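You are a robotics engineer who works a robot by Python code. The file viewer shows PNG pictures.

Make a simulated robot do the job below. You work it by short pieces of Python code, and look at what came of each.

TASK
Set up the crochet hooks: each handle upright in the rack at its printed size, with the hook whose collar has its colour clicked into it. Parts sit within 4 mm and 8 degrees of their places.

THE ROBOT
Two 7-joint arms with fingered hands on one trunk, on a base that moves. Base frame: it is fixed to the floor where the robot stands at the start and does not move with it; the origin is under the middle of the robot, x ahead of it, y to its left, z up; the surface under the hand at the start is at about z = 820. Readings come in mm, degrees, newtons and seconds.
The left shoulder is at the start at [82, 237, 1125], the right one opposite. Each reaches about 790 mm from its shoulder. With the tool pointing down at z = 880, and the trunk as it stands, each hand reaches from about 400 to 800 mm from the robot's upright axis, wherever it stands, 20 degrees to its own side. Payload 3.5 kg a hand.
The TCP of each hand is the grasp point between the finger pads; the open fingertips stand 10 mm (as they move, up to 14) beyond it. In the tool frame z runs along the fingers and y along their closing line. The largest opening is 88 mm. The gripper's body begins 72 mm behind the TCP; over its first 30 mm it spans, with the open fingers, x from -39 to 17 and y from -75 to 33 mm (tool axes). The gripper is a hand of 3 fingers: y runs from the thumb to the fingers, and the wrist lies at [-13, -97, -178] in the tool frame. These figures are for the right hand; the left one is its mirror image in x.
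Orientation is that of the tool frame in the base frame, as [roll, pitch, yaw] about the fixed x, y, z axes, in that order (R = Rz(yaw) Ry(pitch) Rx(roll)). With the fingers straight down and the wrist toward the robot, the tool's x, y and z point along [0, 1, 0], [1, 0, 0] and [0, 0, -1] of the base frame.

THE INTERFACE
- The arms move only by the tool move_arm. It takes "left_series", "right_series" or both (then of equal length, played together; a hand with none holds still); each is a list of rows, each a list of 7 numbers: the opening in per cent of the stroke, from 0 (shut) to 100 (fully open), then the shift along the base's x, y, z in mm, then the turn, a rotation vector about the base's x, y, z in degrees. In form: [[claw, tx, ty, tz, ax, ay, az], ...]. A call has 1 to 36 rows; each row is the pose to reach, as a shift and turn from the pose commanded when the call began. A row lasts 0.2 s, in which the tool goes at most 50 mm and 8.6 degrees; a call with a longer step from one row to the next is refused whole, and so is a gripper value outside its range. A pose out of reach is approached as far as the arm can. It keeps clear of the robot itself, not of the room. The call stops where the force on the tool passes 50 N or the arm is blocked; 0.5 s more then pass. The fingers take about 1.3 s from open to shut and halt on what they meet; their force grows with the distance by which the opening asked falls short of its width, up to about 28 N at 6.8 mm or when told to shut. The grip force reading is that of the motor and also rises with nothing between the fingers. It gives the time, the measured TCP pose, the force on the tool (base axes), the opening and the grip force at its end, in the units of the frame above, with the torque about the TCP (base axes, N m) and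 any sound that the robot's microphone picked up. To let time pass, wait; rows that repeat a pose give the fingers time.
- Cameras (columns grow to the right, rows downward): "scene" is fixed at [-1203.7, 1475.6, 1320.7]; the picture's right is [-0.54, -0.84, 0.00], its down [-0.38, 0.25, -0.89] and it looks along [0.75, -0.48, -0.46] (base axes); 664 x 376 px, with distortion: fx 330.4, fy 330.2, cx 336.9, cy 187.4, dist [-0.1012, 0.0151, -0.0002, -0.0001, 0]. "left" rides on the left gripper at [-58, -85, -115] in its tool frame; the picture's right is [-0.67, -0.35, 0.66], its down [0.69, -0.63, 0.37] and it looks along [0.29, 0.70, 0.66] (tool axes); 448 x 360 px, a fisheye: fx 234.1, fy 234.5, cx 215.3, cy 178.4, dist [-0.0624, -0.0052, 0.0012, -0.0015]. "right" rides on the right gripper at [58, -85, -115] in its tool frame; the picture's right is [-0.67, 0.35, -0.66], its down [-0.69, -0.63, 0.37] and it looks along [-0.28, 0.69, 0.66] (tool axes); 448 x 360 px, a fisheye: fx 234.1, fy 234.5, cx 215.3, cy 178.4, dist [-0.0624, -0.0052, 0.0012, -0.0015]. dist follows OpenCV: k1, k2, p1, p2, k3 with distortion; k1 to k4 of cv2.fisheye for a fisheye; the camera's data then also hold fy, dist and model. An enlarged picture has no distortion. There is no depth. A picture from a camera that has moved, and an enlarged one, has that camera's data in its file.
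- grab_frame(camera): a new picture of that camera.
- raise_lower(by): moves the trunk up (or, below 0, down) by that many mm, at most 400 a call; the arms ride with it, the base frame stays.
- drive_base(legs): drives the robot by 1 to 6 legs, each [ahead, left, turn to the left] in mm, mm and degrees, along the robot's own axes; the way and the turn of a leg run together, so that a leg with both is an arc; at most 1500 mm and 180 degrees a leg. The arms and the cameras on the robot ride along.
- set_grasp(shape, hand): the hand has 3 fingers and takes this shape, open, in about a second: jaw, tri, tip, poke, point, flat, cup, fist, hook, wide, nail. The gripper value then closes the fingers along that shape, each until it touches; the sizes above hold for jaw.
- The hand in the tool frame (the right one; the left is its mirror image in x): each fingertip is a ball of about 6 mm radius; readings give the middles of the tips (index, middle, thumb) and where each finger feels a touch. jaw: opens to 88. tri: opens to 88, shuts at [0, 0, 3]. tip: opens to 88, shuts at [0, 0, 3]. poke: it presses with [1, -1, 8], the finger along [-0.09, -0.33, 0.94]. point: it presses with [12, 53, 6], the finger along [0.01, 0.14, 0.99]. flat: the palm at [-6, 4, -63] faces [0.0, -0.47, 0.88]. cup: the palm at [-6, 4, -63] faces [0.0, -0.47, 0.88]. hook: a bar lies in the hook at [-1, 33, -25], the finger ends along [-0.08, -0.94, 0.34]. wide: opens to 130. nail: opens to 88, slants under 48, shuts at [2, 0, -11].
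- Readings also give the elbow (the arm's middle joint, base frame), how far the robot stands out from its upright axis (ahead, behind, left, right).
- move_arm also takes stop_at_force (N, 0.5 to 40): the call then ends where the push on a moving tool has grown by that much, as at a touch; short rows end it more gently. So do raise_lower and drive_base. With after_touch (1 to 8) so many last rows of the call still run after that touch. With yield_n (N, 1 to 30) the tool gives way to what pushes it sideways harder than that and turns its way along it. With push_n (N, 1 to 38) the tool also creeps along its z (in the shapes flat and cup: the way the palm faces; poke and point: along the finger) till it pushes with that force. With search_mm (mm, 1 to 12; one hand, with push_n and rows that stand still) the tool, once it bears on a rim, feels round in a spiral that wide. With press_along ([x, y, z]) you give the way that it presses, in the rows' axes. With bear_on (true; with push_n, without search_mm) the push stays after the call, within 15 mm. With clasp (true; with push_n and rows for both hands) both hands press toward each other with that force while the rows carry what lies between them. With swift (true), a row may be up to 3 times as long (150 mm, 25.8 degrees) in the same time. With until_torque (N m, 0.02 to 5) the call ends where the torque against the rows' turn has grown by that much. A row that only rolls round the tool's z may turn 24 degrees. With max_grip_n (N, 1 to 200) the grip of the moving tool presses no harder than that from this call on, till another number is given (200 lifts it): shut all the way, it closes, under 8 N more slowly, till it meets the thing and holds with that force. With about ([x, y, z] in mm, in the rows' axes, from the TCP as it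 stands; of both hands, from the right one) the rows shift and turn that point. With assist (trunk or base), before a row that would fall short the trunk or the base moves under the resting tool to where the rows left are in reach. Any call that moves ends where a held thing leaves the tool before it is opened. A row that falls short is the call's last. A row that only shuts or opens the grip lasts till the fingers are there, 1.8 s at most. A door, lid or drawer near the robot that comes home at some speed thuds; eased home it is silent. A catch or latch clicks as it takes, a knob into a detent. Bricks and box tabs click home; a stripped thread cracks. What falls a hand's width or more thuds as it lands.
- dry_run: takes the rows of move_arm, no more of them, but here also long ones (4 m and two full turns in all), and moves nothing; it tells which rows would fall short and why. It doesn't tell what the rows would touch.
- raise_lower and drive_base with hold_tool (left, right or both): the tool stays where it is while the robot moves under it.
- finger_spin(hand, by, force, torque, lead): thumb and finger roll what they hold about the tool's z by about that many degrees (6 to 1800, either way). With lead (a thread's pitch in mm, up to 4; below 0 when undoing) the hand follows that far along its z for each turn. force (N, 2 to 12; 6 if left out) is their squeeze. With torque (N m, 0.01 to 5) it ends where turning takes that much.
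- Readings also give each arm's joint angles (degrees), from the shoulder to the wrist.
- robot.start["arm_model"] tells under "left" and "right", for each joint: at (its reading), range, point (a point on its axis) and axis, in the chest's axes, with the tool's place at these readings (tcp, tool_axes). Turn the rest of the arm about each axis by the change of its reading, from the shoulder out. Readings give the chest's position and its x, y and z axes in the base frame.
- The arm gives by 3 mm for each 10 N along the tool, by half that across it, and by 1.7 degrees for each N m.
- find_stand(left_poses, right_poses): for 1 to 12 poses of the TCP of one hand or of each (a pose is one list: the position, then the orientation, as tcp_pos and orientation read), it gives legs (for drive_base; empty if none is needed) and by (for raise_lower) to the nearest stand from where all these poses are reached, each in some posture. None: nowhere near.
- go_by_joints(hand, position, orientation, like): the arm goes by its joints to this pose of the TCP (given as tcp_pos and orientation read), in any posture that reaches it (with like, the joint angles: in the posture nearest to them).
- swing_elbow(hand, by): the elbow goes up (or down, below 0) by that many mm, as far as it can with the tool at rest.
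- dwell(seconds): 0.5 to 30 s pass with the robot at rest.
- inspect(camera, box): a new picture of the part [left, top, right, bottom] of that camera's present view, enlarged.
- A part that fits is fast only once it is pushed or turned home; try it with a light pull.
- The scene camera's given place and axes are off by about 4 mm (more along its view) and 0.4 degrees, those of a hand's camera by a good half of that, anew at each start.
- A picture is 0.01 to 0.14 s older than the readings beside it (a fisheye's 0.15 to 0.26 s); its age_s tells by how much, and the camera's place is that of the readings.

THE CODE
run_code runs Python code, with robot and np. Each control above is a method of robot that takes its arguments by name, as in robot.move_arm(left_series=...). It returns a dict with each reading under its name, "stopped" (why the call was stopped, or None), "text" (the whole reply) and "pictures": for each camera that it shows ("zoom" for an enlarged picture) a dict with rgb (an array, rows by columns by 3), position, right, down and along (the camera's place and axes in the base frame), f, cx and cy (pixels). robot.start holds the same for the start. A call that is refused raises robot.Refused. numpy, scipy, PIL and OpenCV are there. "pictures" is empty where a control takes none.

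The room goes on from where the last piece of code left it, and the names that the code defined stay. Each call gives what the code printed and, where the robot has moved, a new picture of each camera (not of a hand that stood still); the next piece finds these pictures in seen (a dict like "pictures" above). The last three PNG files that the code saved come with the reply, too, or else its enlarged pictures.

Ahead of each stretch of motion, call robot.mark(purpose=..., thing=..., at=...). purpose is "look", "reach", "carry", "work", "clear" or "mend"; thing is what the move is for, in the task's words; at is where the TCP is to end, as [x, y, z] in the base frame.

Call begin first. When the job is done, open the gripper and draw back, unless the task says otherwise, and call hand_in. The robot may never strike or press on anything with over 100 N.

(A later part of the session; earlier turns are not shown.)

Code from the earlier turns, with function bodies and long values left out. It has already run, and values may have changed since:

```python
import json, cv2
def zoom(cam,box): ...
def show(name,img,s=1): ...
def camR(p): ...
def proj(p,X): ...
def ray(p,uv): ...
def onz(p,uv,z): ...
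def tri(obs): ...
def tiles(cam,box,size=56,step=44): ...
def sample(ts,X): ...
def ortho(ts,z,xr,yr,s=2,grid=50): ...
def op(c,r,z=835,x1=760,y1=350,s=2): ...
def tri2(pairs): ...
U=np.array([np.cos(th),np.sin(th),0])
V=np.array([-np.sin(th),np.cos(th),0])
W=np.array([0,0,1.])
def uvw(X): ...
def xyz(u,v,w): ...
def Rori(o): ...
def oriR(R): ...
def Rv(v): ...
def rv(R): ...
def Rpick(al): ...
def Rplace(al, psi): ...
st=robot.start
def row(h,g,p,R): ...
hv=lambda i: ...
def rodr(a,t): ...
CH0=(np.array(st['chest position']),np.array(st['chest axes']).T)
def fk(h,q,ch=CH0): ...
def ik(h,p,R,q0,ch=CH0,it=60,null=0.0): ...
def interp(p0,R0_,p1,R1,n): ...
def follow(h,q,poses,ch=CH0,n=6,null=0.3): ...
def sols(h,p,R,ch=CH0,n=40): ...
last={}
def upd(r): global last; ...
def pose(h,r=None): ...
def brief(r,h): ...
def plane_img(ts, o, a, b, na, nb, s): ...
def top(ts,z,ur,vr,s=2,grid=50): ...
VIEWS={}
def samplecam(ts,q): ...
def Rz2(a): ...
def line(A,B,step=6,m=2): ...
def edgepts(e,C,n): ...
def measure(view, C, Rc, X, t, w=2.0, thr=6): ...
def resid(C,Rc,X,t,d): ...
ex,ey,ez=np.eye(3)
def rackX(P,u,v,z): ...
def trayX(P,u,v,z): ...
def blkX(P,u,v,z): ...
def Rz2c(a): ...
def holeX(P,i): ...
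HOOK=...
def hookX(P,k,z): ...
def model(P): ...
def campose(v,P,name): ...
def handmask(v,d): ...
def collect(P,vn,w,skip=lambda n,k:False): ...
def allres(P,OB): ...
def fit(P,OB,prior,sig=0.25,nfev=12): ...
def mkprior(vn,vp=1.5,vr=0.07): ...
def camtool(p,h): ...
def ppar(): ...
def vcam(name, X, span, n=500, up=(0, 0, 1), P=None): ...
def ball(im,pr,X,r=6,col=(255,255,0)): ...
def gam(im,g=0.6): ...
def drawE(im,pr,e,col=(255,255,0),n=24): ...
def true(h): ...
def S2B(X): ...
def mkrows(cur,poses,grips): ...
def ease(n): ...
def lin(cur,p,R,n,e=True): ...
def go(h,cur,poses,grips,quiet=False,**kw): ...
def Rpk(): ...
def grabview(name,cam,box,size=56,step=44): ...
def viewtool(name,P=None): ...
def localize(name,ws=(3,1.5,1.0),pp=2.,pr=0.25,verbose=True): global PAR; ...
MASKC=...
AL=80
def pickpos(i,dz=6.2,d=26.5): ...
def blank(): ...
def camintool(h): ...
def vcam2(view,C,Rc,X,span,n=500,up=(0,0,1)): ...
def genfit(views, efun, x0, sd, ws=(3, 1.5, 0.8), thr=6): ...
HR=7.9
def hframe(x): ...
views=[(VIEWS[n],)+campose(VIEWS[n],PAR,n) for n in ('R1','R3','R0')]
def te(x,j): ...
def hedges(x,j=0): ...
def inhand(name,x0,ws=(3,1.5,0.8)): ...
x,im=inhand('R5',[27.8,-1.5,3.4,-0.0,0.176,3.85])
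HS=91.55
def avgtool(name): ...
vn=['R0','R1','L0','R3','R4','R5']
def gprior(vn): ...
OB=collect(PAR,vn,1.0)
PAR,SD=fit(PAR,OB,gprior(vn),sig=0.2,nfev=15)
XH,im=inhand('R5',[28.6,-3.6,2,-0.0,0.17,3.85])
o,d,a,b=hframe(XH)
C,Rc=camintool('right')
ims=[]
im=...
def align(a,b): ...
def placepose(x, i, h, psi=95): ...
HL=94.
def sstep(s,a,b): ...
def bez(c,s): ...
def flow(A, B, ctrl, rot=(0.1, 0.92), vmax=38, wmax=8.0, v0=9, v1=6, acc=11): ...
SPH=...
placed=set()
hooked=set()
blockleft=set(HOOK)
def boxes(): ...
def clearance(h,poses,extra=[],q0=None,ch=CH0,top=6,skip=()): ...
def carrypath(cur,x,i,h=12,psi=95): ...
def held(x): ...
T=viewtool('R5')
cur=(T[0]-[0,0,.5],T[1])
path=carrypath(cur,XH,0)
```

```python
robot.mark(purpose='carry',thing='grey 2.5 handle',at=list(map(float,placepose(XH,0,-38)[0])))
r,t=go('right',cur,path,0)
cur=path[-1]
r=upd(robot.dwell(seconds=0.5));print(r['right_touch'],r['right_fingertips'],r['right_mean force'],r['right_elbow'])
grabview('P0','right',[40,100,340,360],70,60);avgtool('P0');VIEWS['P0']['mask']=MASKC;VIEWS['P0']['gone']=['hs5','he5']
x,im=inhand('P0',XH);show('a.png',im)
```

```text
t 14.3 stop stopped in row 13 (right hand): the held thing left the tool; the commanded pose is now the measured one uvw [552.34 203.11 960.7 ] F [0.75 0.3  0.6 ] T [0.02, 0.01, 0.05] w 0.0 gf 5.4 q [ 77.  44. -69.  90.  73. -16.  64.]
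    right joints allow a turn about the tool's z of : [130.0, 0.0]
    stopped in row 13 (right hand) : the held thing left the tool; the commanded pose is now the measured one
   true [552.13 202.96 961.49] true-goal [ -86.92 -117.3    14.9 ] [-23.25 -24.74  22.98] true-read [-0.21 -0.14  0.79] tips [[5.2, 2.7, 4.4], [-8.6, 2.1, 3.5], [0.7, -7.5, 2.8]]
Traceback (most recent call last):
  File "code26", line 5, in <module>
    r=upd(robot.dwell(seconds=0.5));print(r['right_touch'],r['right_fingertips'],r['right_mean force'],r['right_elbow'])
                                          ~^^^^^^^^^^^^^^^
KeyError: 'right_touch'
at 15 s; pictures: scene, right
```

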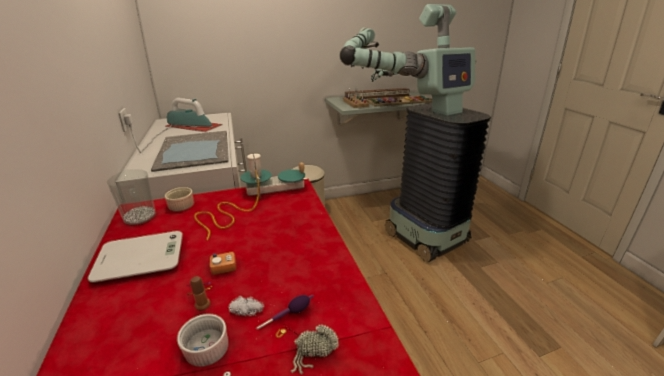

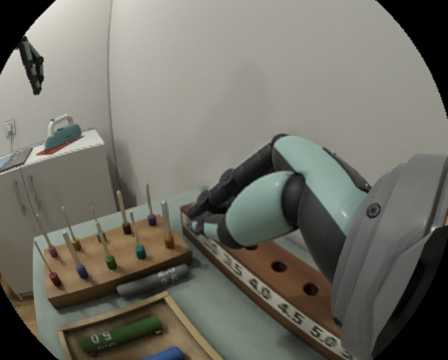

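```python
print(last['text'])
grabview('D0','right',[10,170,340,360],70,60);avgtool('D0');VIEWS['D0']['mask']=MASKC;VIEWS['D0']['gone']=['hs5','he5']
T=localize('D0')
grabview('L1','left',[250,20,448,280],56,48);avgtool('L1');VIEWS['L1']['gone']=['hs5','he5']
TL=localize('L1')
def topv(name,z,ur,vr,s=2,grid=50,g=0.75):
    v=VIEWS[name];C,Rc=campose(v,PAR,name)
    us=ur[1]-np.arange(int((ur[1]-ur[0])*s))/s;vs=vr[1]-np.arange(int((vr[1]-vr[0])*s))/s
    X=np.stack(list(np.meshgrid(us,vs,indexing='ij'))+[np.full((len(us),len(vs)),z)],-1)
    im=np.ascontiguousarray(gam(samplecam(v['ts'],(X-C)@Rc.T)[0].clip(0,255),g))
    if grid:
        for x in range(int(np.ceil(ur[0]/grid))*grid,int(ur[1]),grid):
            r=int(round((ur[1]-x)*s));im[r:r+1,::4]=255;cv2.putText(im,str(x),(2,r-2),0,0.45,(255,255,0),1)
        for y in range(int(np.ceil(vr[0]/grid))*grid,int(vr[1]),grid):
            c=int(round((vr[1]-y)*s));im[::4,c:c+1]=255;cv2.putText(im,str(y),(c+2,12),0,0.45,(255,255,0),1)
    return im
show('a.png',topv('L1',828.4,(360,680),(0,420),3))
im,pr=vcam('D0',[520,290,840],260,900);show('b.png',gam(im,.75))
z=zoom('scene',[335,80,390,114]);show('c.png',z['rgb'],2)
```

```text
t: 14.9
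left_tcp_pos: [471.3, 266.4, 1070.3]
left_orientation: [-179.9, 0.1, 90.0]
left_force: [-0.5, 0.0, 0.3]
left_mean force: [-0.18, 0.17, 0.25]
left_wrist_torque: [0.02, -0.01, 0.0]
left_grip_width: 87.8
left_grasp_force: 0.0
left_shape: jaw
left_fingertips: [[-5.5, 49.2, 1.8], [8.5, 49.9, 2.5], [-0.7, -50.0, 1.1]]
left_joint angles: [70.1, 86.2, -32.5, 126.2, 109.7, -103.9, 90.6]
left_elbow: [214.2, 505.3, 1168.7]
right_tcp_pos: [586.2, 56.6, 960.3]
right_orientation: [155.0, -48.0, 127.7]
right_force: [-0.8, 0.5, -0.1]
right_mean force: [-0.17, -0.29, -0.14]
right_wrist_torque: [0.01, -0.09, 0.0]
right_grip_width: 0.0
right_grasp_force: 14.8
right_shape: jaw
right_fingertips: [[7.2, -1.0, 2.7], [-10.0, 0.3, 2.2], [-0.7, -1.7, 1.0]]
right_joint angles: [77.1, 43.9, -68.9, 90.2, 73.4, -15.6, 64.3]
right_elbow: [355.0, -359.1, 1065.2]
trunk travel left (down, up): [-200.0, 254.0]
robot x, y, heading: [-0.6, 2.2, -0.1]
stands out: [631.0, 230.0, 572.0, 421.0]
chest position: [25.4, 0.8, 1120.7]
chest axes: [[0.9848, -0.0001, -0.174], [0.0, 1.0, -0.0006], [0.174, 0.0006, 0.9848]]
D0 258 0.099 dp [-0.97 -2.15  0.34] dr [-0.03  0.13  0.07] sd [0.26 0.15 0.16] tcp [551.45 201.71 960.11]
L1 555 0.146 dp [-0.63 -0.09  0.39] dr [-0.01 -0.07 -0.02] sd [0.26 0.15 0.19] tcp [ 386.31  376.01 1070.6 ]
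at 16 s; pictures: a.png, b.png, c.png
```

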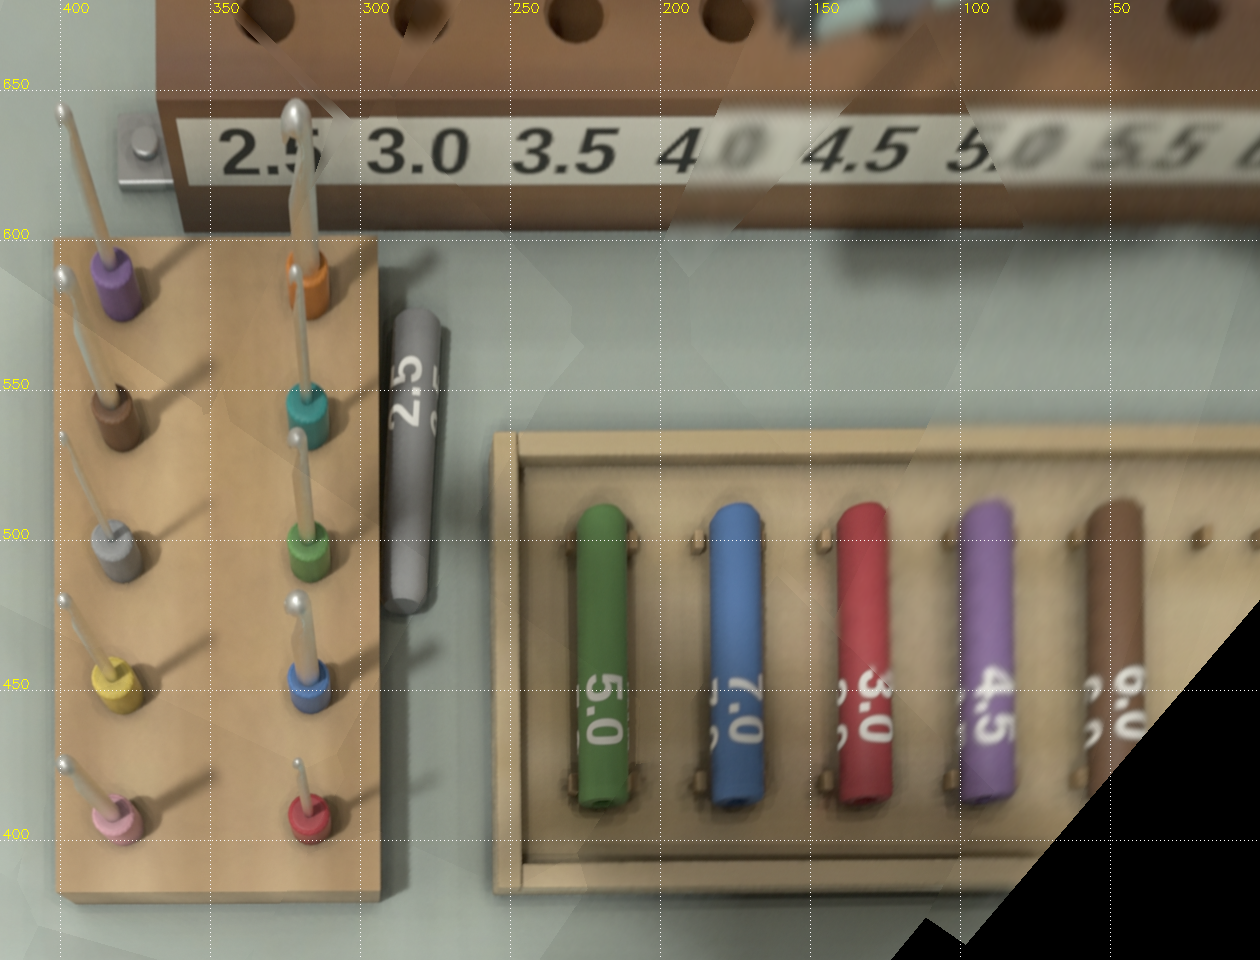

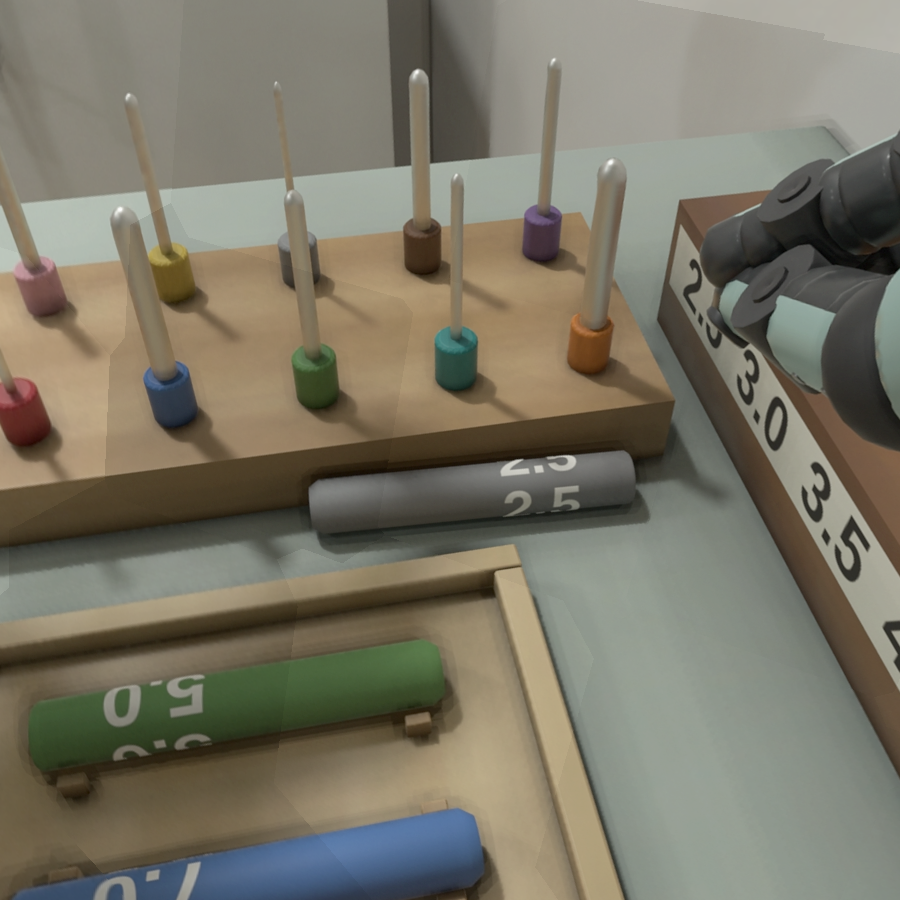

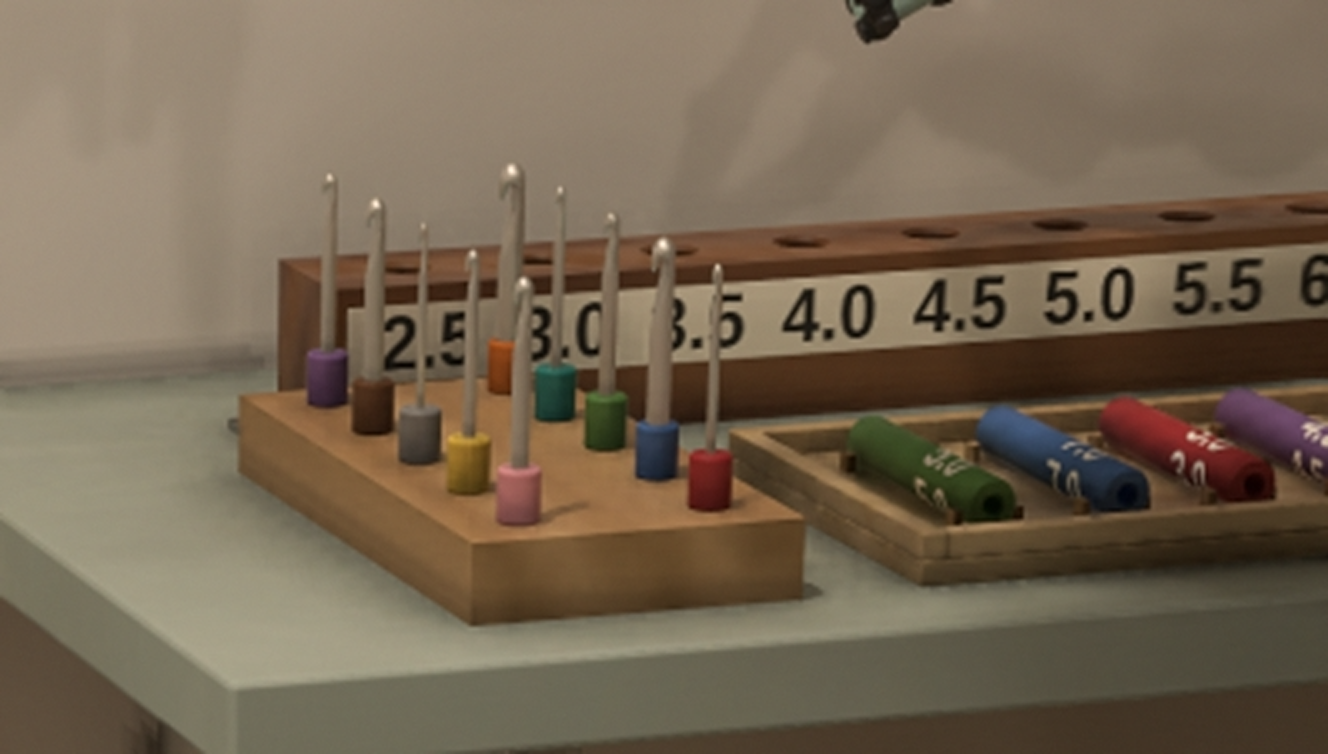

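```python
def ge(x,j):
    A=np.array([x[0],x[1],x[4]]);d=np.array([-np.cos(np.radians(x[2])),-np.sin(np.radians(x[2])),0]);a=np.cross(W,d);E=[]
    for s in(1,-1): E.append((('l',A+4*d,A+88*d,s*HR),20))
    E.append((('c',A,a,W,HR,30,150),10));E.append((('c',A+HS*d,a,W,HR,40,140),6))
    return E
views=[(VIEWS[n],)+campose(VIEWS[n],PAR,n) for n in ('D0','L1')]
G,sd,q=genfit(views,ge,[571,281,-2.3,0,828.4],[3,2,2,1,1]);print(G,sd,q,'block side v',blkX(PAR,60,-PAR['bhw'],0))
ims=[]
for n in('D0','L1'):
    im,pr=vcam(n,[525,283,828],120,650);im=gam(im,.7)
    for e,k in ge(G,0): drawE(im,pr,e,n=k)
    ims.append(im)
show('a.png',np.hstack(ims))
def Rdown(yaw,tilt=0):
    # fingers down, tool y at azimuth yaw from U; tilt leans the wrist toward tool -x
    R=Rv(W*yaw)@np.array([V,U,-W]).T
    return R@Rv([0,tilt,0])
q0=np.array(last['right_joint angles'])
for tilt in(15,30):
  for tilt2 in (-20,0,15,30):
    o=follow('right',q0,[(xyz(525,283,900),Rdown(-2,tilt)),(xyz(525,283,832),Rdown(-2,tilt)),(xyz(525,283,900),Rdown(-2,tilt)),(xyz(492,150,920),Rdown(89,(tilt+tilt2)/2)),(xyz(459,12,900),Rdown(180,tilt2)),(xyz(459,12,840),Rdown(180,tilt2)),(xyz(459,12,900),Rdown(180,tilt2)),(xyz(440,12,845),Rpick(90))],null=0.2)
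    print(tilt,tilt2,[round(a[1]) for a in o],[round(a[2]) for a in o],o[1][0].round(),o[5][0].round(),o[-1][0].round(),uvw(o[1][3][5]).round())
```

```text
[572.06 281.01  -3.1    0.   828.07] [0.06 0.05 0.06 1.   0.05] (106, 0.07) block side v [544.73 294.06   0.  ]
15 -20 [0, 0, 0, 0, 0, 0, 0, 0] [28, 24, 26, 50, 11, 18, 10, 27] [ 79.   1. -62.  60.  51. -91. 123.] [  63.   43.  -52.   87.  146. -114.  -83.] [ 53.  57. -51. 117.  95. -68.   6.] [ 426.  228. 1000.]
15 0 [0, 0, 0, 0, 0, 0, 0, 0] [28, 24, 26, 56, 3, 12, 3, 26] [ 79.   1. -62.  60.  51. -91. 123.] [  77.   39.  -69.   79.  152. -120.  -69.] [ 57.  59. -56. 118.  95. -63.   6.] [ 426.  228. 1000.]
15 15 [0, 0, 0, 0, 30, 23, 31, 0] [28, 24, 26, 49, 0, 3, 0, 26] [ 79.   1. -62.  60.  51. -91. 123.] [  85.   32.  -80.   70.  161. -128.  -59.] [ 58.  59. -56. 118.  95. -63.   6.] [ 426.  228. 1000.]
15 30 [0, 0, 0, 0, 109, 98, 110, 31] [28, 24, 26, 43, 0, 0, 0, 26] [ 79.   1. -62.  60.  51. -91. 123.] [  90.   22.  -90.   58.  164. -142.  -46.] [ 56.  58. -54. 118.  95. -65.   6.] [ 426.  228. 1000.]
30 -20 [0, 0, 0, 0, 0, 0, 0, 0] [30, 26, 25, 55, 11, 18, 10, 27] [ 64.   3. -50.  72.  33. -82. 119.] [  63.   43.  -51.   87.  146. -114.  -83.] [ 53.  57. -51. 117.  95. -68.   6.] [425. 186. 980.]
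30 0 [0, 0, 0, 0, 0, 0, 0, 0] [30, 26, 25, 51, 3, 12, 3, 26] [ 64.   3. -50.  72.  33. -82. 119.] [  77.   39.  -69.   79.  152. -120.  -69.] [ 57.  59. -56. 118.  95. -63.   6.] [425. 186. 980.]
30 15 [0, 0, 0, 0, 30, 23, 31, 0] [30, 26, 25, 44, 0, 3, 0, 26] [ 64.   3. -50.  72.  33. -82. 119.] [  85.   32.  -80.   70.  161. -128.  -59.] [ 58.  59. -56. 118.  95. -63.   6.] [425. 186. 980.]
30 30 [0, 0, 0, 0, 113, 98, 110, 31] [30, 26, 25, 39, 0, 0, 0, 26] [ 64.   3. -50.  72.  33. -82. 119.] [  90.   22.  -90.   58.  164. -142.  -46.] [ 56.  58. -54. 118.  95. -65.   6.] [425. 186. 980.]
at 16 s; pictures: a.png
```

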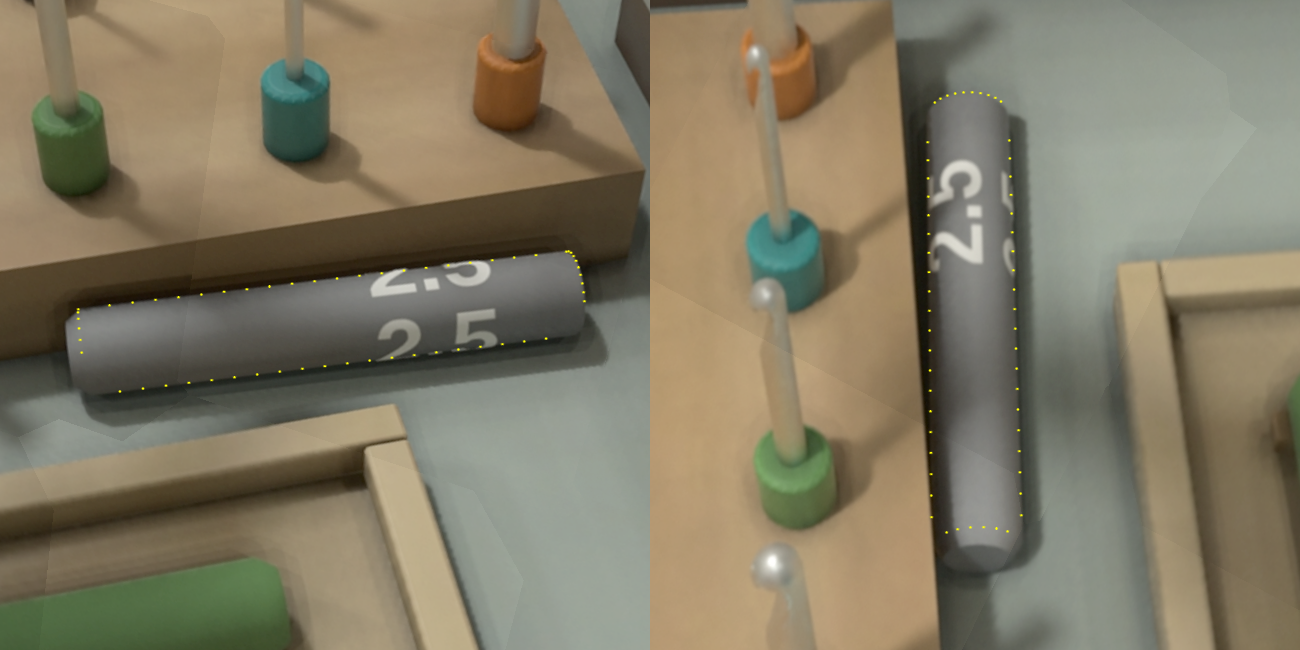

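```python
Rg=Rdown(-2,18)
gc=np.array([525.1,282.4,830.5])
robot.mark(purpose='mend',thing='fallen grey 2.5 handle',at=list(map(float,S2B(gc))))
r=upd(robot.set_grasp(shape='wide',hand='right'));brief(r,'right');print(r['right_fingertips'])
cur=viewtool('D0')
B=(S2B(gc)-Rg@np.array([0,0,32.]),Rg)
path=flow(cur,B,[cur[0]+10*V-10*U,B[0]-Rg@np.array([0,0,50.])],rot=(0.0,0.7))
SPH0=list(SPH)
SPH=[((5,60,0),8),((-9,60,0),8),((0,-60,0),8),((5,62,-25),9),((-9,62,-25),9),((0,-58,-25),11),((-2,50,-55),20),((-2,15,-75),22),((2,-45,-55),19)]+SPH0[8:]
clearance('right',path,top=8);print([uvw(p).round().tolist() for p,R in path])
print(robot.dry_run(right_series=mkrows(cur,path+[(S2B(gc),Rg)],[83]*40))['text'])
```

```text
t 16.9 stop None uvw [553.12 202.9  960.6 ] F [0.29 0.08 0.1 ] T [-0.02, 0.0, 0.0] w 123.9 gf 0.1 q [ 77.  44. -69.  90.  73. -16.  64.]
[[4.7, 69.9, -11.8], [-10.2, 66.1, -8.3], [-0.7, -65.4, -8.1]]
10 rows; margin 30 err 0.0; [('s0', 'rack', 16, 8), ('s2', 'tray', 16, 9), ('s1', 'rack', 17, 8), ('s4', 'rack', 18, 9), ('s2', 'block', 18, 9), ('s0', 'block', 18, 9), ('s3', 'rack', 20, 9), ('s1', 'block', 27, 9)]
[[547.0, 207.0, 958.0], [544.0, 213.0, 953.0], [541.0, 219.0, 947.0], [538.0, 226.0, 939.0], [535.0, 233.0, 931.0], [532.0, 242.0, 919.0], [528.0, 254.0, 900.0], [525.0, 265.0, 881.0], [525.0, 270.0, 867.0], [525.0, 273.0, 861.0]]
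every row is in reach
right fingertips at the last pose, as now bent (base frame): [[648.0, 121.0, 844.0], [640.0, 110.0, 835.0], [517.0, 155.0, 837.0]]
at 17 s; pictures: scene, right
```

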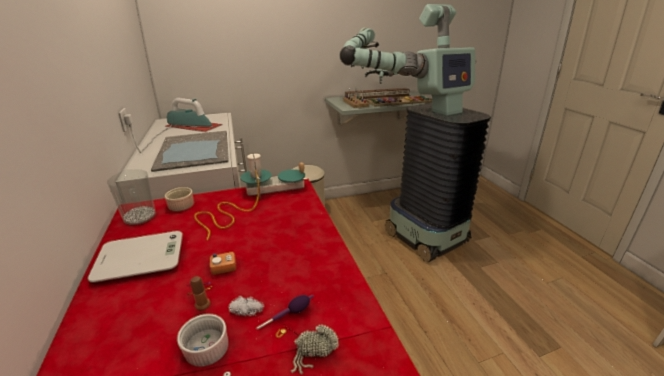

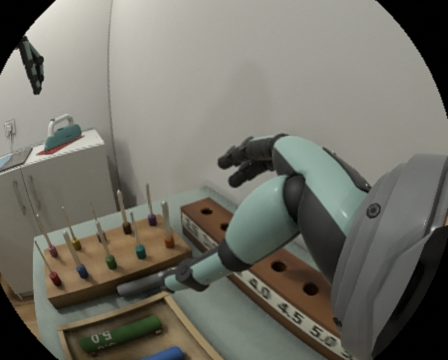

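```python
r,t=go('right',cur,path,83);cur=path[-1]
r=upd(robot.dwell(seconds=0.5));print(r['right_fingertips'],r['right_grip_width'])
MASKW=[[150,275],[205,228],[208,150],[280,125],[330,150],[448,140],[448,360],[330,360],[315,235],[235,280],[160,305]]
def look(name,cam,box,mask=None,gone=(),size=70,step=60,loc=True):
    grabview(name,cam,box,size,step);avgtool(name);v=VIEWS[name]
    if mask is not None: v['mask']=mask
    v['gone']=list(gone)
    return localize(name) if loc else None
T=look('G0','right',[10,40,340,360],MASKW,['hs5','he5'])
print('true-goal',uvw(T[0]-cur[0]),uvw(rv(T[1]@cur[1].T)))
tips=[uvw(T[0]+T[1]@np.array(a)) for a in last['right_fingertips']];print(tips)
im,pr=vcam('G0',[520,280,845],190,1000);im=gam(im,.7)
for a in tips: ball(im,pr,a)
for e,k in ge(G,0): drawE(im,pr,e,n=k)
show('a.png',im)
```

```text
t 20.0 stop None uvw [525.43 272.97 860.4 ] F [-0.06 -0.95 -0.4 ] T [-0.01, -0.02, 0.03] w 106.6 gf 0.0 q [ 84.  10. -70.  72.  59. -92. 132.]
    right joints allow a turn about the tool's z of : [50.0, -70.0]
   true [525.45 273.36 860.88] true-goal [ 0.7   0.84 -0.06] [ 0.1  -0.61  0.1 ] true-read [0.02 0.39 0.48] tips [[4.3, 59.4, -2.5], [-9.1, 59.8, -1.8], [0.4, -60.6, -4.2]]
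[[4.3, 59.4, -2.5], [-9.1, 59.8, -1.8], [0.4, -60.6, -4.2]] 106.6
G0 241 0.113 dp [-1.56 -0.3   1.32] dr [0.04 0.16 0.06] sd [0.14 0.13 0.11] tcp [523.67 272.51 861.7 ]
true-goal [-1.09 -0.    0.76] [ 0.09 -0.43  0.16]
[array([583.11, 273.92, 865.85]), array([583.15, 261.39, 861.02]), array([463.04, 273.53, 865.37])]
at 21 s; pictures: scene, right, a.png
```

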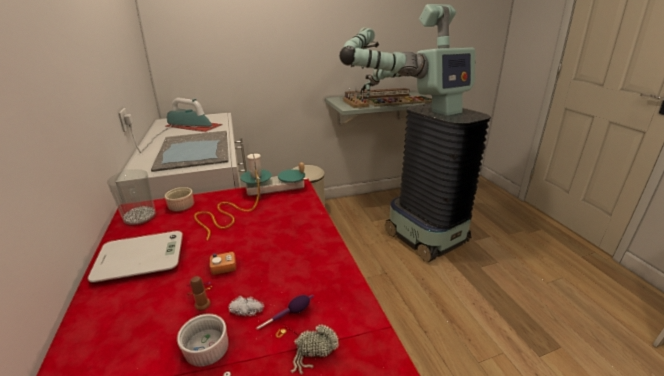

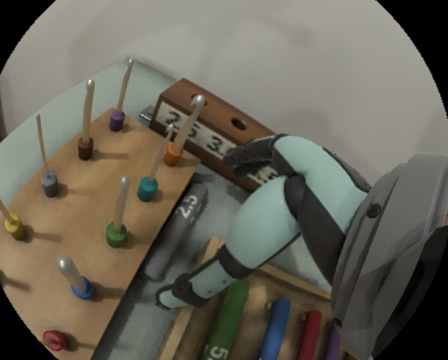

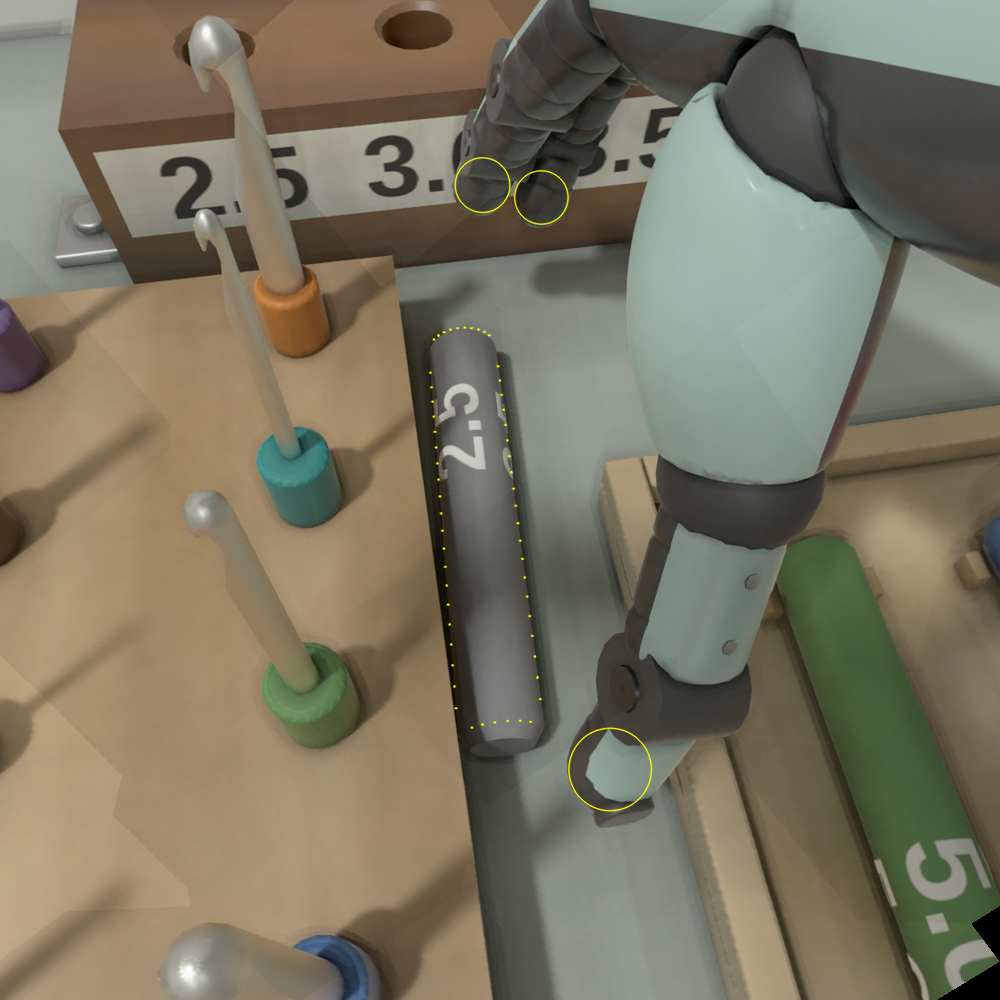

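```python
Rg=Rdown(-1.5,12);gp=xyz(525.3,283.3,830.9)
cur=T
path=lin(cur,gp,Rg,5)
r,t=go('right',cur,path,82,stop_at_force=4)
if r['stopped'] is None:
    cur=path[-1]
    r,t=go('right',cur,[cur],0,max_grip_n=8)
    r=upd(robot.dwell(seconds=0.5));print(r.get('right_touch'),r['right_fingertips'],r['right_mean force'],r['right_grasp_force'])
    T=look('G1','right',[10,40,340,360],MASKW,['hs5','he5'])
    tips=[uvw(T[0]+T[1]@np.array(a)) for a in last['right_fingertips']];print(tips)
    im,pr=vcam('G1',[520,283,830],140,900);im=gam(im,.6)
    for a in tips: ball(im,pr,a)
    for e,k in ge(G,0): drawE(im,pr,e,n=k)
    show('a.png',im)
```

```text
t 22.2 stop None uvw [526.49 283.89 829.4 ] F [ 0.32 -0.02  0.1 ] T [0.0, -0.03, 0.01] w 107.0 gf 0.1 q [ 85.   3. -71.  59.  60. -89. 125.]
    right joints allow a turn about the tool's z of : [30.0, -60.0]
   true [525.83 285.69 830.42] true-goal [ 0.53  2.39 -0.48] [0.21 0.41 0.22] true-read [-0.66  1.8   1.02] tips [[5.2, 59.0, -3.4], [-9.1, 58.6, -1.6], [0.8, -60.2, -3.8]]
t 23.3 stop None uvw [527.11 283.13 831.3 ] F [ 0.75 -0.11  2.7 ] T [-0.06, -0.14, 0.05] w 93.0 gf 0.1 q [ 85.   3. -71.  59.  60. -90. 125.]
    left_mean force : [-0.24, -0.11, -0.03]
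    right_mean force : [0.38, 0.09, 1.25]
    right_touch : [[3.9, 44.8, -1.3], [-12.0, 51.5, 8.3], [0.4, -48.6, -2.2]]
    right joints allow a turn about the tool's z of : [30.0, -60.0]
   true [526.52 284.89 832.03] true-goal [1.22 1.59 1.13] [0.16 0.02 0.26] true-read [-0.59  1.76  0.73] tips [[5.2, 51.6, 1.1], [-9.6, 50.6, 2.7], [0.4, -55.5, -1.5]]
[[4.6, 47.1, -0.3], [-9.2, 47.3, 3.4], [-0.1, -47.6, -1.9]] [[5.2, 51.6, 1.1], [-9.0, 50.4, 2.3], [0.1, -52.9, -0.1]] [0.5, -0.24, 2.49] 8.0
code12:30: RuntimeWarning: invalid value encountered in sqrt
  X=X+r*(nn*np.sqrt(1-(r/D)**2))-d*(r*r/D)
G1 216 0.1 dp [-0.82 -1.29  0.95] dr [-0.02  0.04 -0.05] sd [0.13 0.09 0.13] tcp [525.62 282.78 832.36]
[array([577.32, 286.96, 832.34]), array([575.82, 273.36, 828.18]), array([472.73, 284.03, 832.53])]
at 24 s; pictures: scene, right, a.png
```

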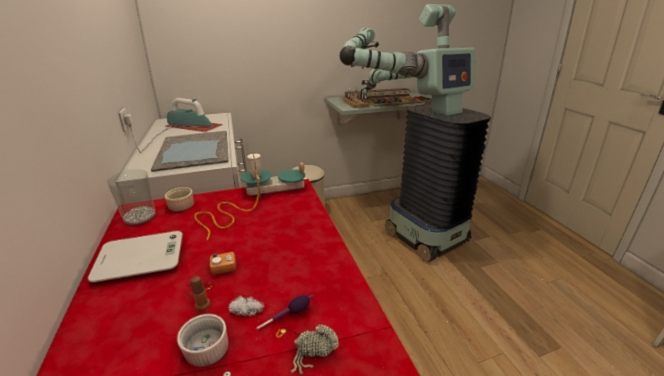

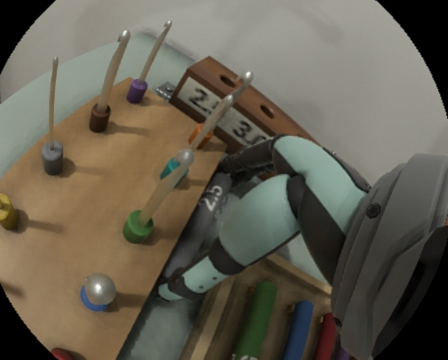

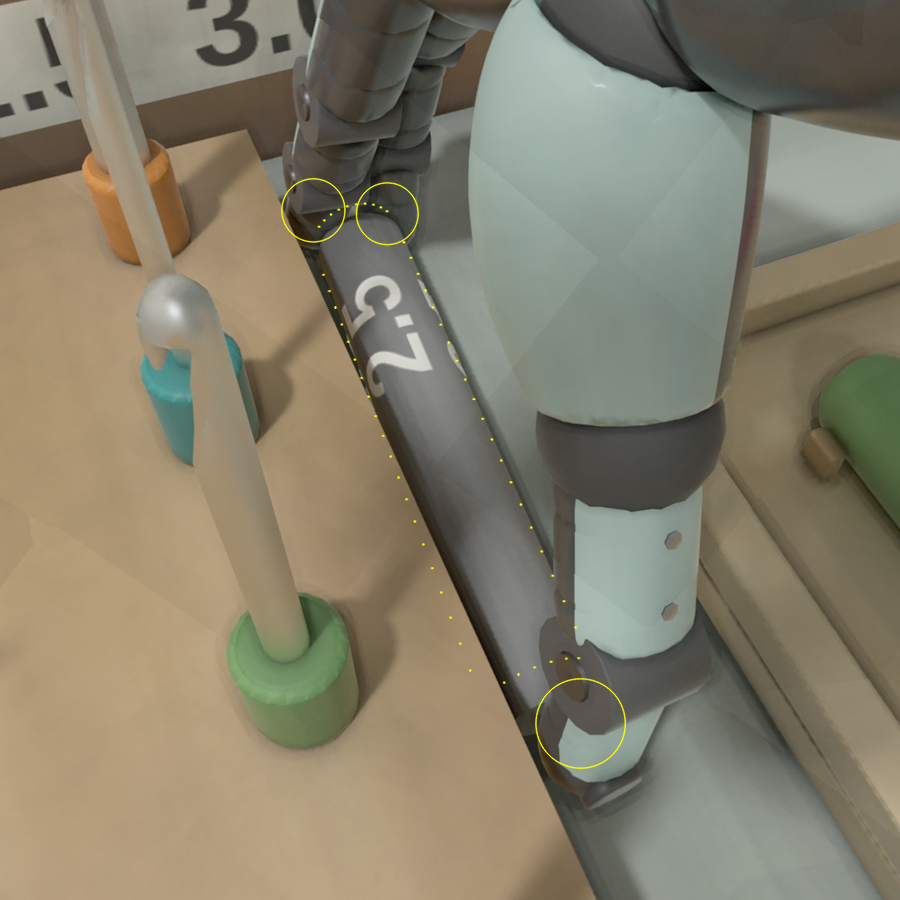

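```python
cur=(T[0]-[0,0,0.8],T[1])
B=(cur[0]+[0,0,6]-2*V,cur[1])
r,t=go('right',cur,lin(cur,*B,2),0,max_grip_n=6);cur=B
def tview(name,X,span,box,n=450,h='right',up=(0,0,-1),g=.6):
    grabview(name,h,box,70,60);C,Rc=camintool(h);im,pr=vcam2(VIEWS[name],C,Rc,X,span,n,up=up);return gam(im,g),pr
ims=[]
for k in range(3):
    r=upd(robot.dwell(seconds=0.5 if k==0 else 1.0));print(r['t'],r.get('right_touch'),r['right_fingertips'],r['right_mean force'],r['right_grasp_force'])
    ims.append(tview('tmp',[0,-5,3],125,[140,150,270,310],n=600)[0])
show('a.png',np.hstack([ims[0],ims[2]]));show('b.png',np.abs(ims[0].astype(int)-ims[2]).clip(0,60)*4)
```

```text
t 24.7 stop None uvw [526.62 281.03 835.7 ] F [ 0.59 -0.67  0.7 ] T [-0.01, -0.05, 0.02] w 80.6 gf 5.7 q [ 85.   4. -70.  60.  60. -91. 125.]
    right_touch : [[1.4, 45.5, 4.7], [-9.6, 47.5, 3.2], [0.4, -48.2, 1.0]]
    right joints allow a turn about the tool's z of : [30.0, -60.0]
   true [527.32 282.5  835.8 ] true-goal [ 1.7   1.71 -1.77] [ 0.14  0.16 -0.05] true-read [0.69 1.46 0.1 ] tips [[5.5, 44.6, 3.8], [-9.4, 51.5, 2.6], [0.0, -50.4, 0.7]]
25.2 [[-0.2, 40.8, 5.3], [-10.1, 45.3, 3.0], [-0.1, -49.0, 1.1]] [[5.4, 42.1, 3.9], [-9.8, 48.9, 3.5], [-0.3, -49.5, 1.2]] [-0.02, 0.14, 0.03] 6.6
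26.2 [None, [-8.5, 45.9, 1.9], [-0.4, -46.7, 2.4]] [[5.0, 39.3, 4.1], [-8.9, 47.7, 3.3], [1.1, -49.6, 1.7]] [0.41, 0.16, 1.65] 5.9
27.2 [None, [-8.8, 45.2, 1.3], [-0.7, -48.1, 3.4]] [[5.0, 39.3, 4.1], [-8.9, 47.7, 3.3], [1.1, -49.6, 1.7]] [0.23, 0.03, 2.5] 6.0
at 27 s; pictures: scene, right, a.png, b.png
```

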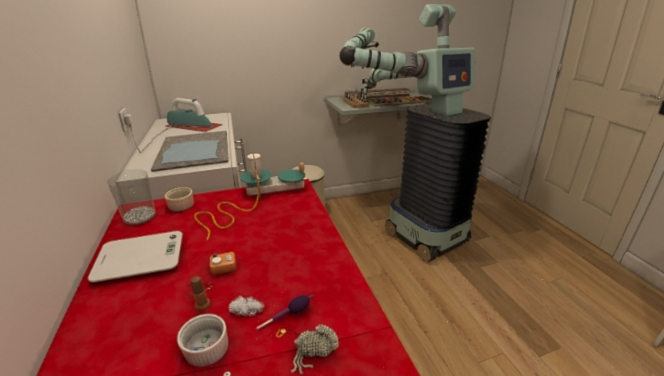

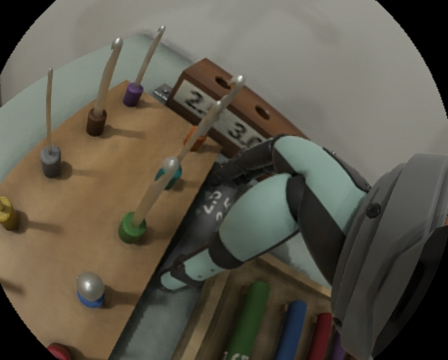

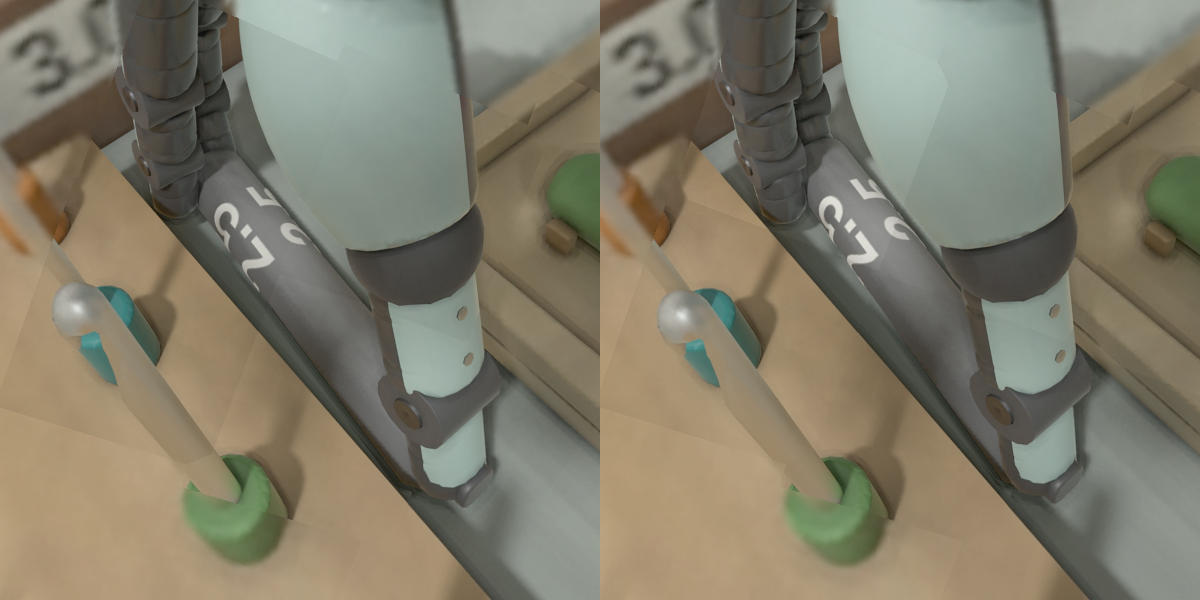

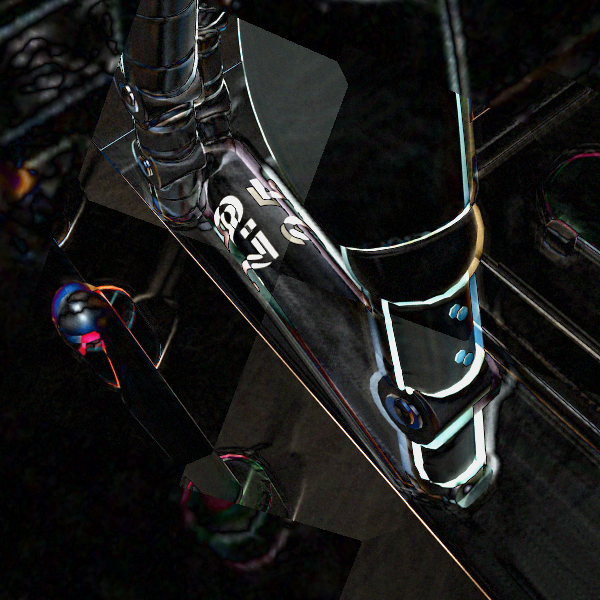

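```python
T=look('G2','right',[10,40,340,360],MASKW,['hs5','he5'])
TL=look('L2','left',[250,80,448,280],None,['hs5','he5'],56,48)
tips=[uvw(T[0]+T[1]@np.array(a)) for a in last['right_fingertips']];print(tips,[None if a is None else uvw(T[0]+T[1]@np.array(a)) for a in last['right_touch']])
def ge2(x,j):
    A=np.array(x[:3]);d=np.array([-1,x[3],x[4]]);d/=np.linalg.norm(d);a=np.cross(W,d);a/=np.linalg.norm(a);b=np.cross(d,a);E=[]
    for s in(1,-1): E.append((('l',A+5*d,A+(55 if j==0 else 85)*d,s*HR),20))
    E.append((('c',A,a,b,HR,60,120),6))
    return E
views=[(VIEWS[n],)+campose(VIEWS[n],PAR,n) for n in ('G2','L2')]
G2,sd,q=genfit(views,ge2,[572,274,832,0.08,-0.04],[2,3,3,.05,.05],ws=(4,2,1));print(G2.round(3).tolist(),sd,q)
ims=[]
for n in('G2','L2'):
    im,pr=vcam(n,[520,280,830],130,680);im=gam(im,.6)
    for e,k in ge2(G2,1): drawE(im,pr,e,n=k)
    for a in tips: ball(im,pr,a,col=(0,255,255))
    ims.append(im)
show('a.png',np.hstack(ims))
```

```text
G2 226 0.12 dp [-0.75 -1.56  1.22] dr [0.01 0.22 0.07] sd [0.14 0.11 0.14] tcp [525.28 280.6  837.65]
L2 476 0.161 dp [-0.73 -2.07  0.38] dr [ 0.02 -0.16 -0.06] sd [0.28 0.16 0.22] tcp [ 385.69  376.02 1070.31]
[array([564.67, 285.46, 834.31]), array([572.74, 271.51, 832.09]), array([475.72, 283.16, 836.71])] [None, array([570.25, 271.25, 834.09]), array([477.16, 281.72, 834.65])]
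[570.647, 271.67, 831.01, 0.104, -0.017] [0.41 0.17 0.56 0.   0.01] (73, 0.133)
at 27 s; pictures: a.png
```

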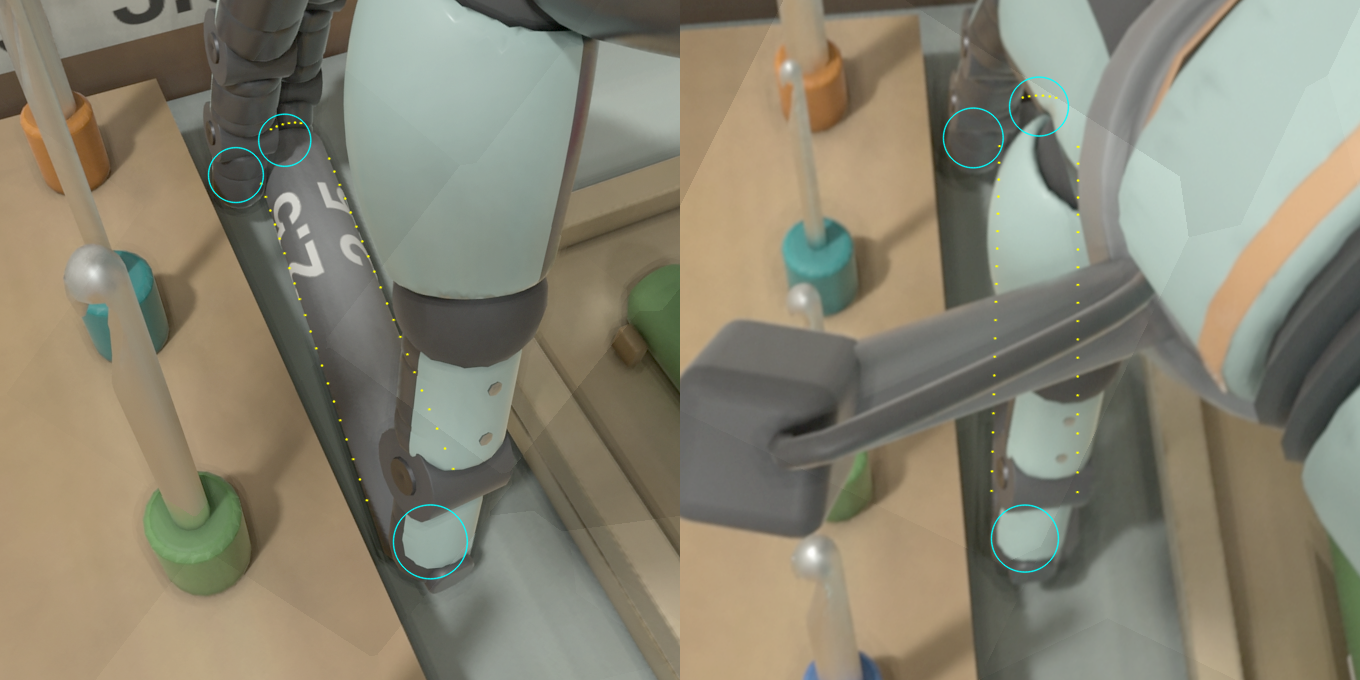

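```python
def pairpose(S,Tl,tilt,m=(-9,50,2.6),th=(0.3,-52,0.0)):
    # middle fingertip on the socket's axis, thumb on the tail's
    m=np.array(m);th=np.array(th);R=Rdown(0,tilt);R=align(R@(m-th),S2B(S-Tl))@R
    return S2B((S+Tl)/2)-R@((m+th)/2),R
S_=np.array([570.6,271.7,828.0]);T_=np.array([477.2,281.4,827.6])
B=pairpose(S_,T_,10);print(uvw(B[0]),uvw(rv(B[1]@T[1].T)))
cur=(T[0]-[0,0,0.7],T[1])
p1=(cur[0]-[0,0,2.5],cur[1])
r,t=go('right',cur,[p1,p1]+lin(p1,*B,2),[0,80,80,80]);cur=B
r=upd(robot.dwell(seconds=0.5));print(r['t'],r.get('right_touch'),r['right_fingertips'],r['right_mean force'],r['right_grasp_force'])
T=look('G3','right',[10,40,340,360],MASKW,['hs5','he5'])
tips=[uvw(T[0]+T[1]@np.array(a)) for a in last['right_fingertips']];print(tips)
views=[(VIEWS[n],)+campose(VIEWS[n],PAR,n) for n in ('G3',)]
G3,sd,q=genfit(views,ge2,[570.6,271.7,828.1,0.104,0],[2,3,.05,.05,.001],ws=(4,2,1));print(G3.round(3).tolist(),sd,q)
im,pr=vcam('G3',[520,280,830],140,900);im=gam(im,.6)
for e,k in ge2(G3,1): drawE(im,pr,e,n=k)
for a in tips: ball(im,pr,a,col=(0,255,255))
show('a.png',im)
```

```text
[524.88 280.6  829.86] [-2.45 -3.08  0.21]
t 29.3 stop None uvw [525.83 282.48 828.2 ] F [-0.23 -0.68  0.8 ] T [0.03, -0.03, 0.0] w 104.9 gf 0.0 q [ 86.   2. -72.  58.  58. -92. 126.]
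    right joints allow a turn about the tool's z of : [20.0, -70.0]
   true [526.49 283.14 829.21] true-goal [ 1.61  2.54 -0.65] [-0.28 -0.61 -0.27] true-read [0.66 0.66 1.01] tips [[5.0, 56.9, -2.7], [-8.8, 57.8, -1.4], [1.0, -58.5, -3.5]]
29.8 None [[5.0, 56.9, -2.7], [-8.8, 57.8, -1.4], [1.0, -58.5, -3.5]] [-0.16, 0.14, -0.18] 0.0
G3 225 0.115 dp [-1.53 -1.3   1.24] dr [ 0.06  0.04 -0.  ] sd [0.14 0.08 0.13] tcp [524.51 280.87 829.81]
[array([581.22, 284.16, 836.37]), array([582.03, 270.74, 832.87]), array([465.93, 282.52, 830.25])]
[569.296, 272.347, 828.101, 0.086, 0.0] [0.15 0.13 0.05 0.   0.  ] (45, 0.107)
at 30 s; pictures: scene, right, a.png
```

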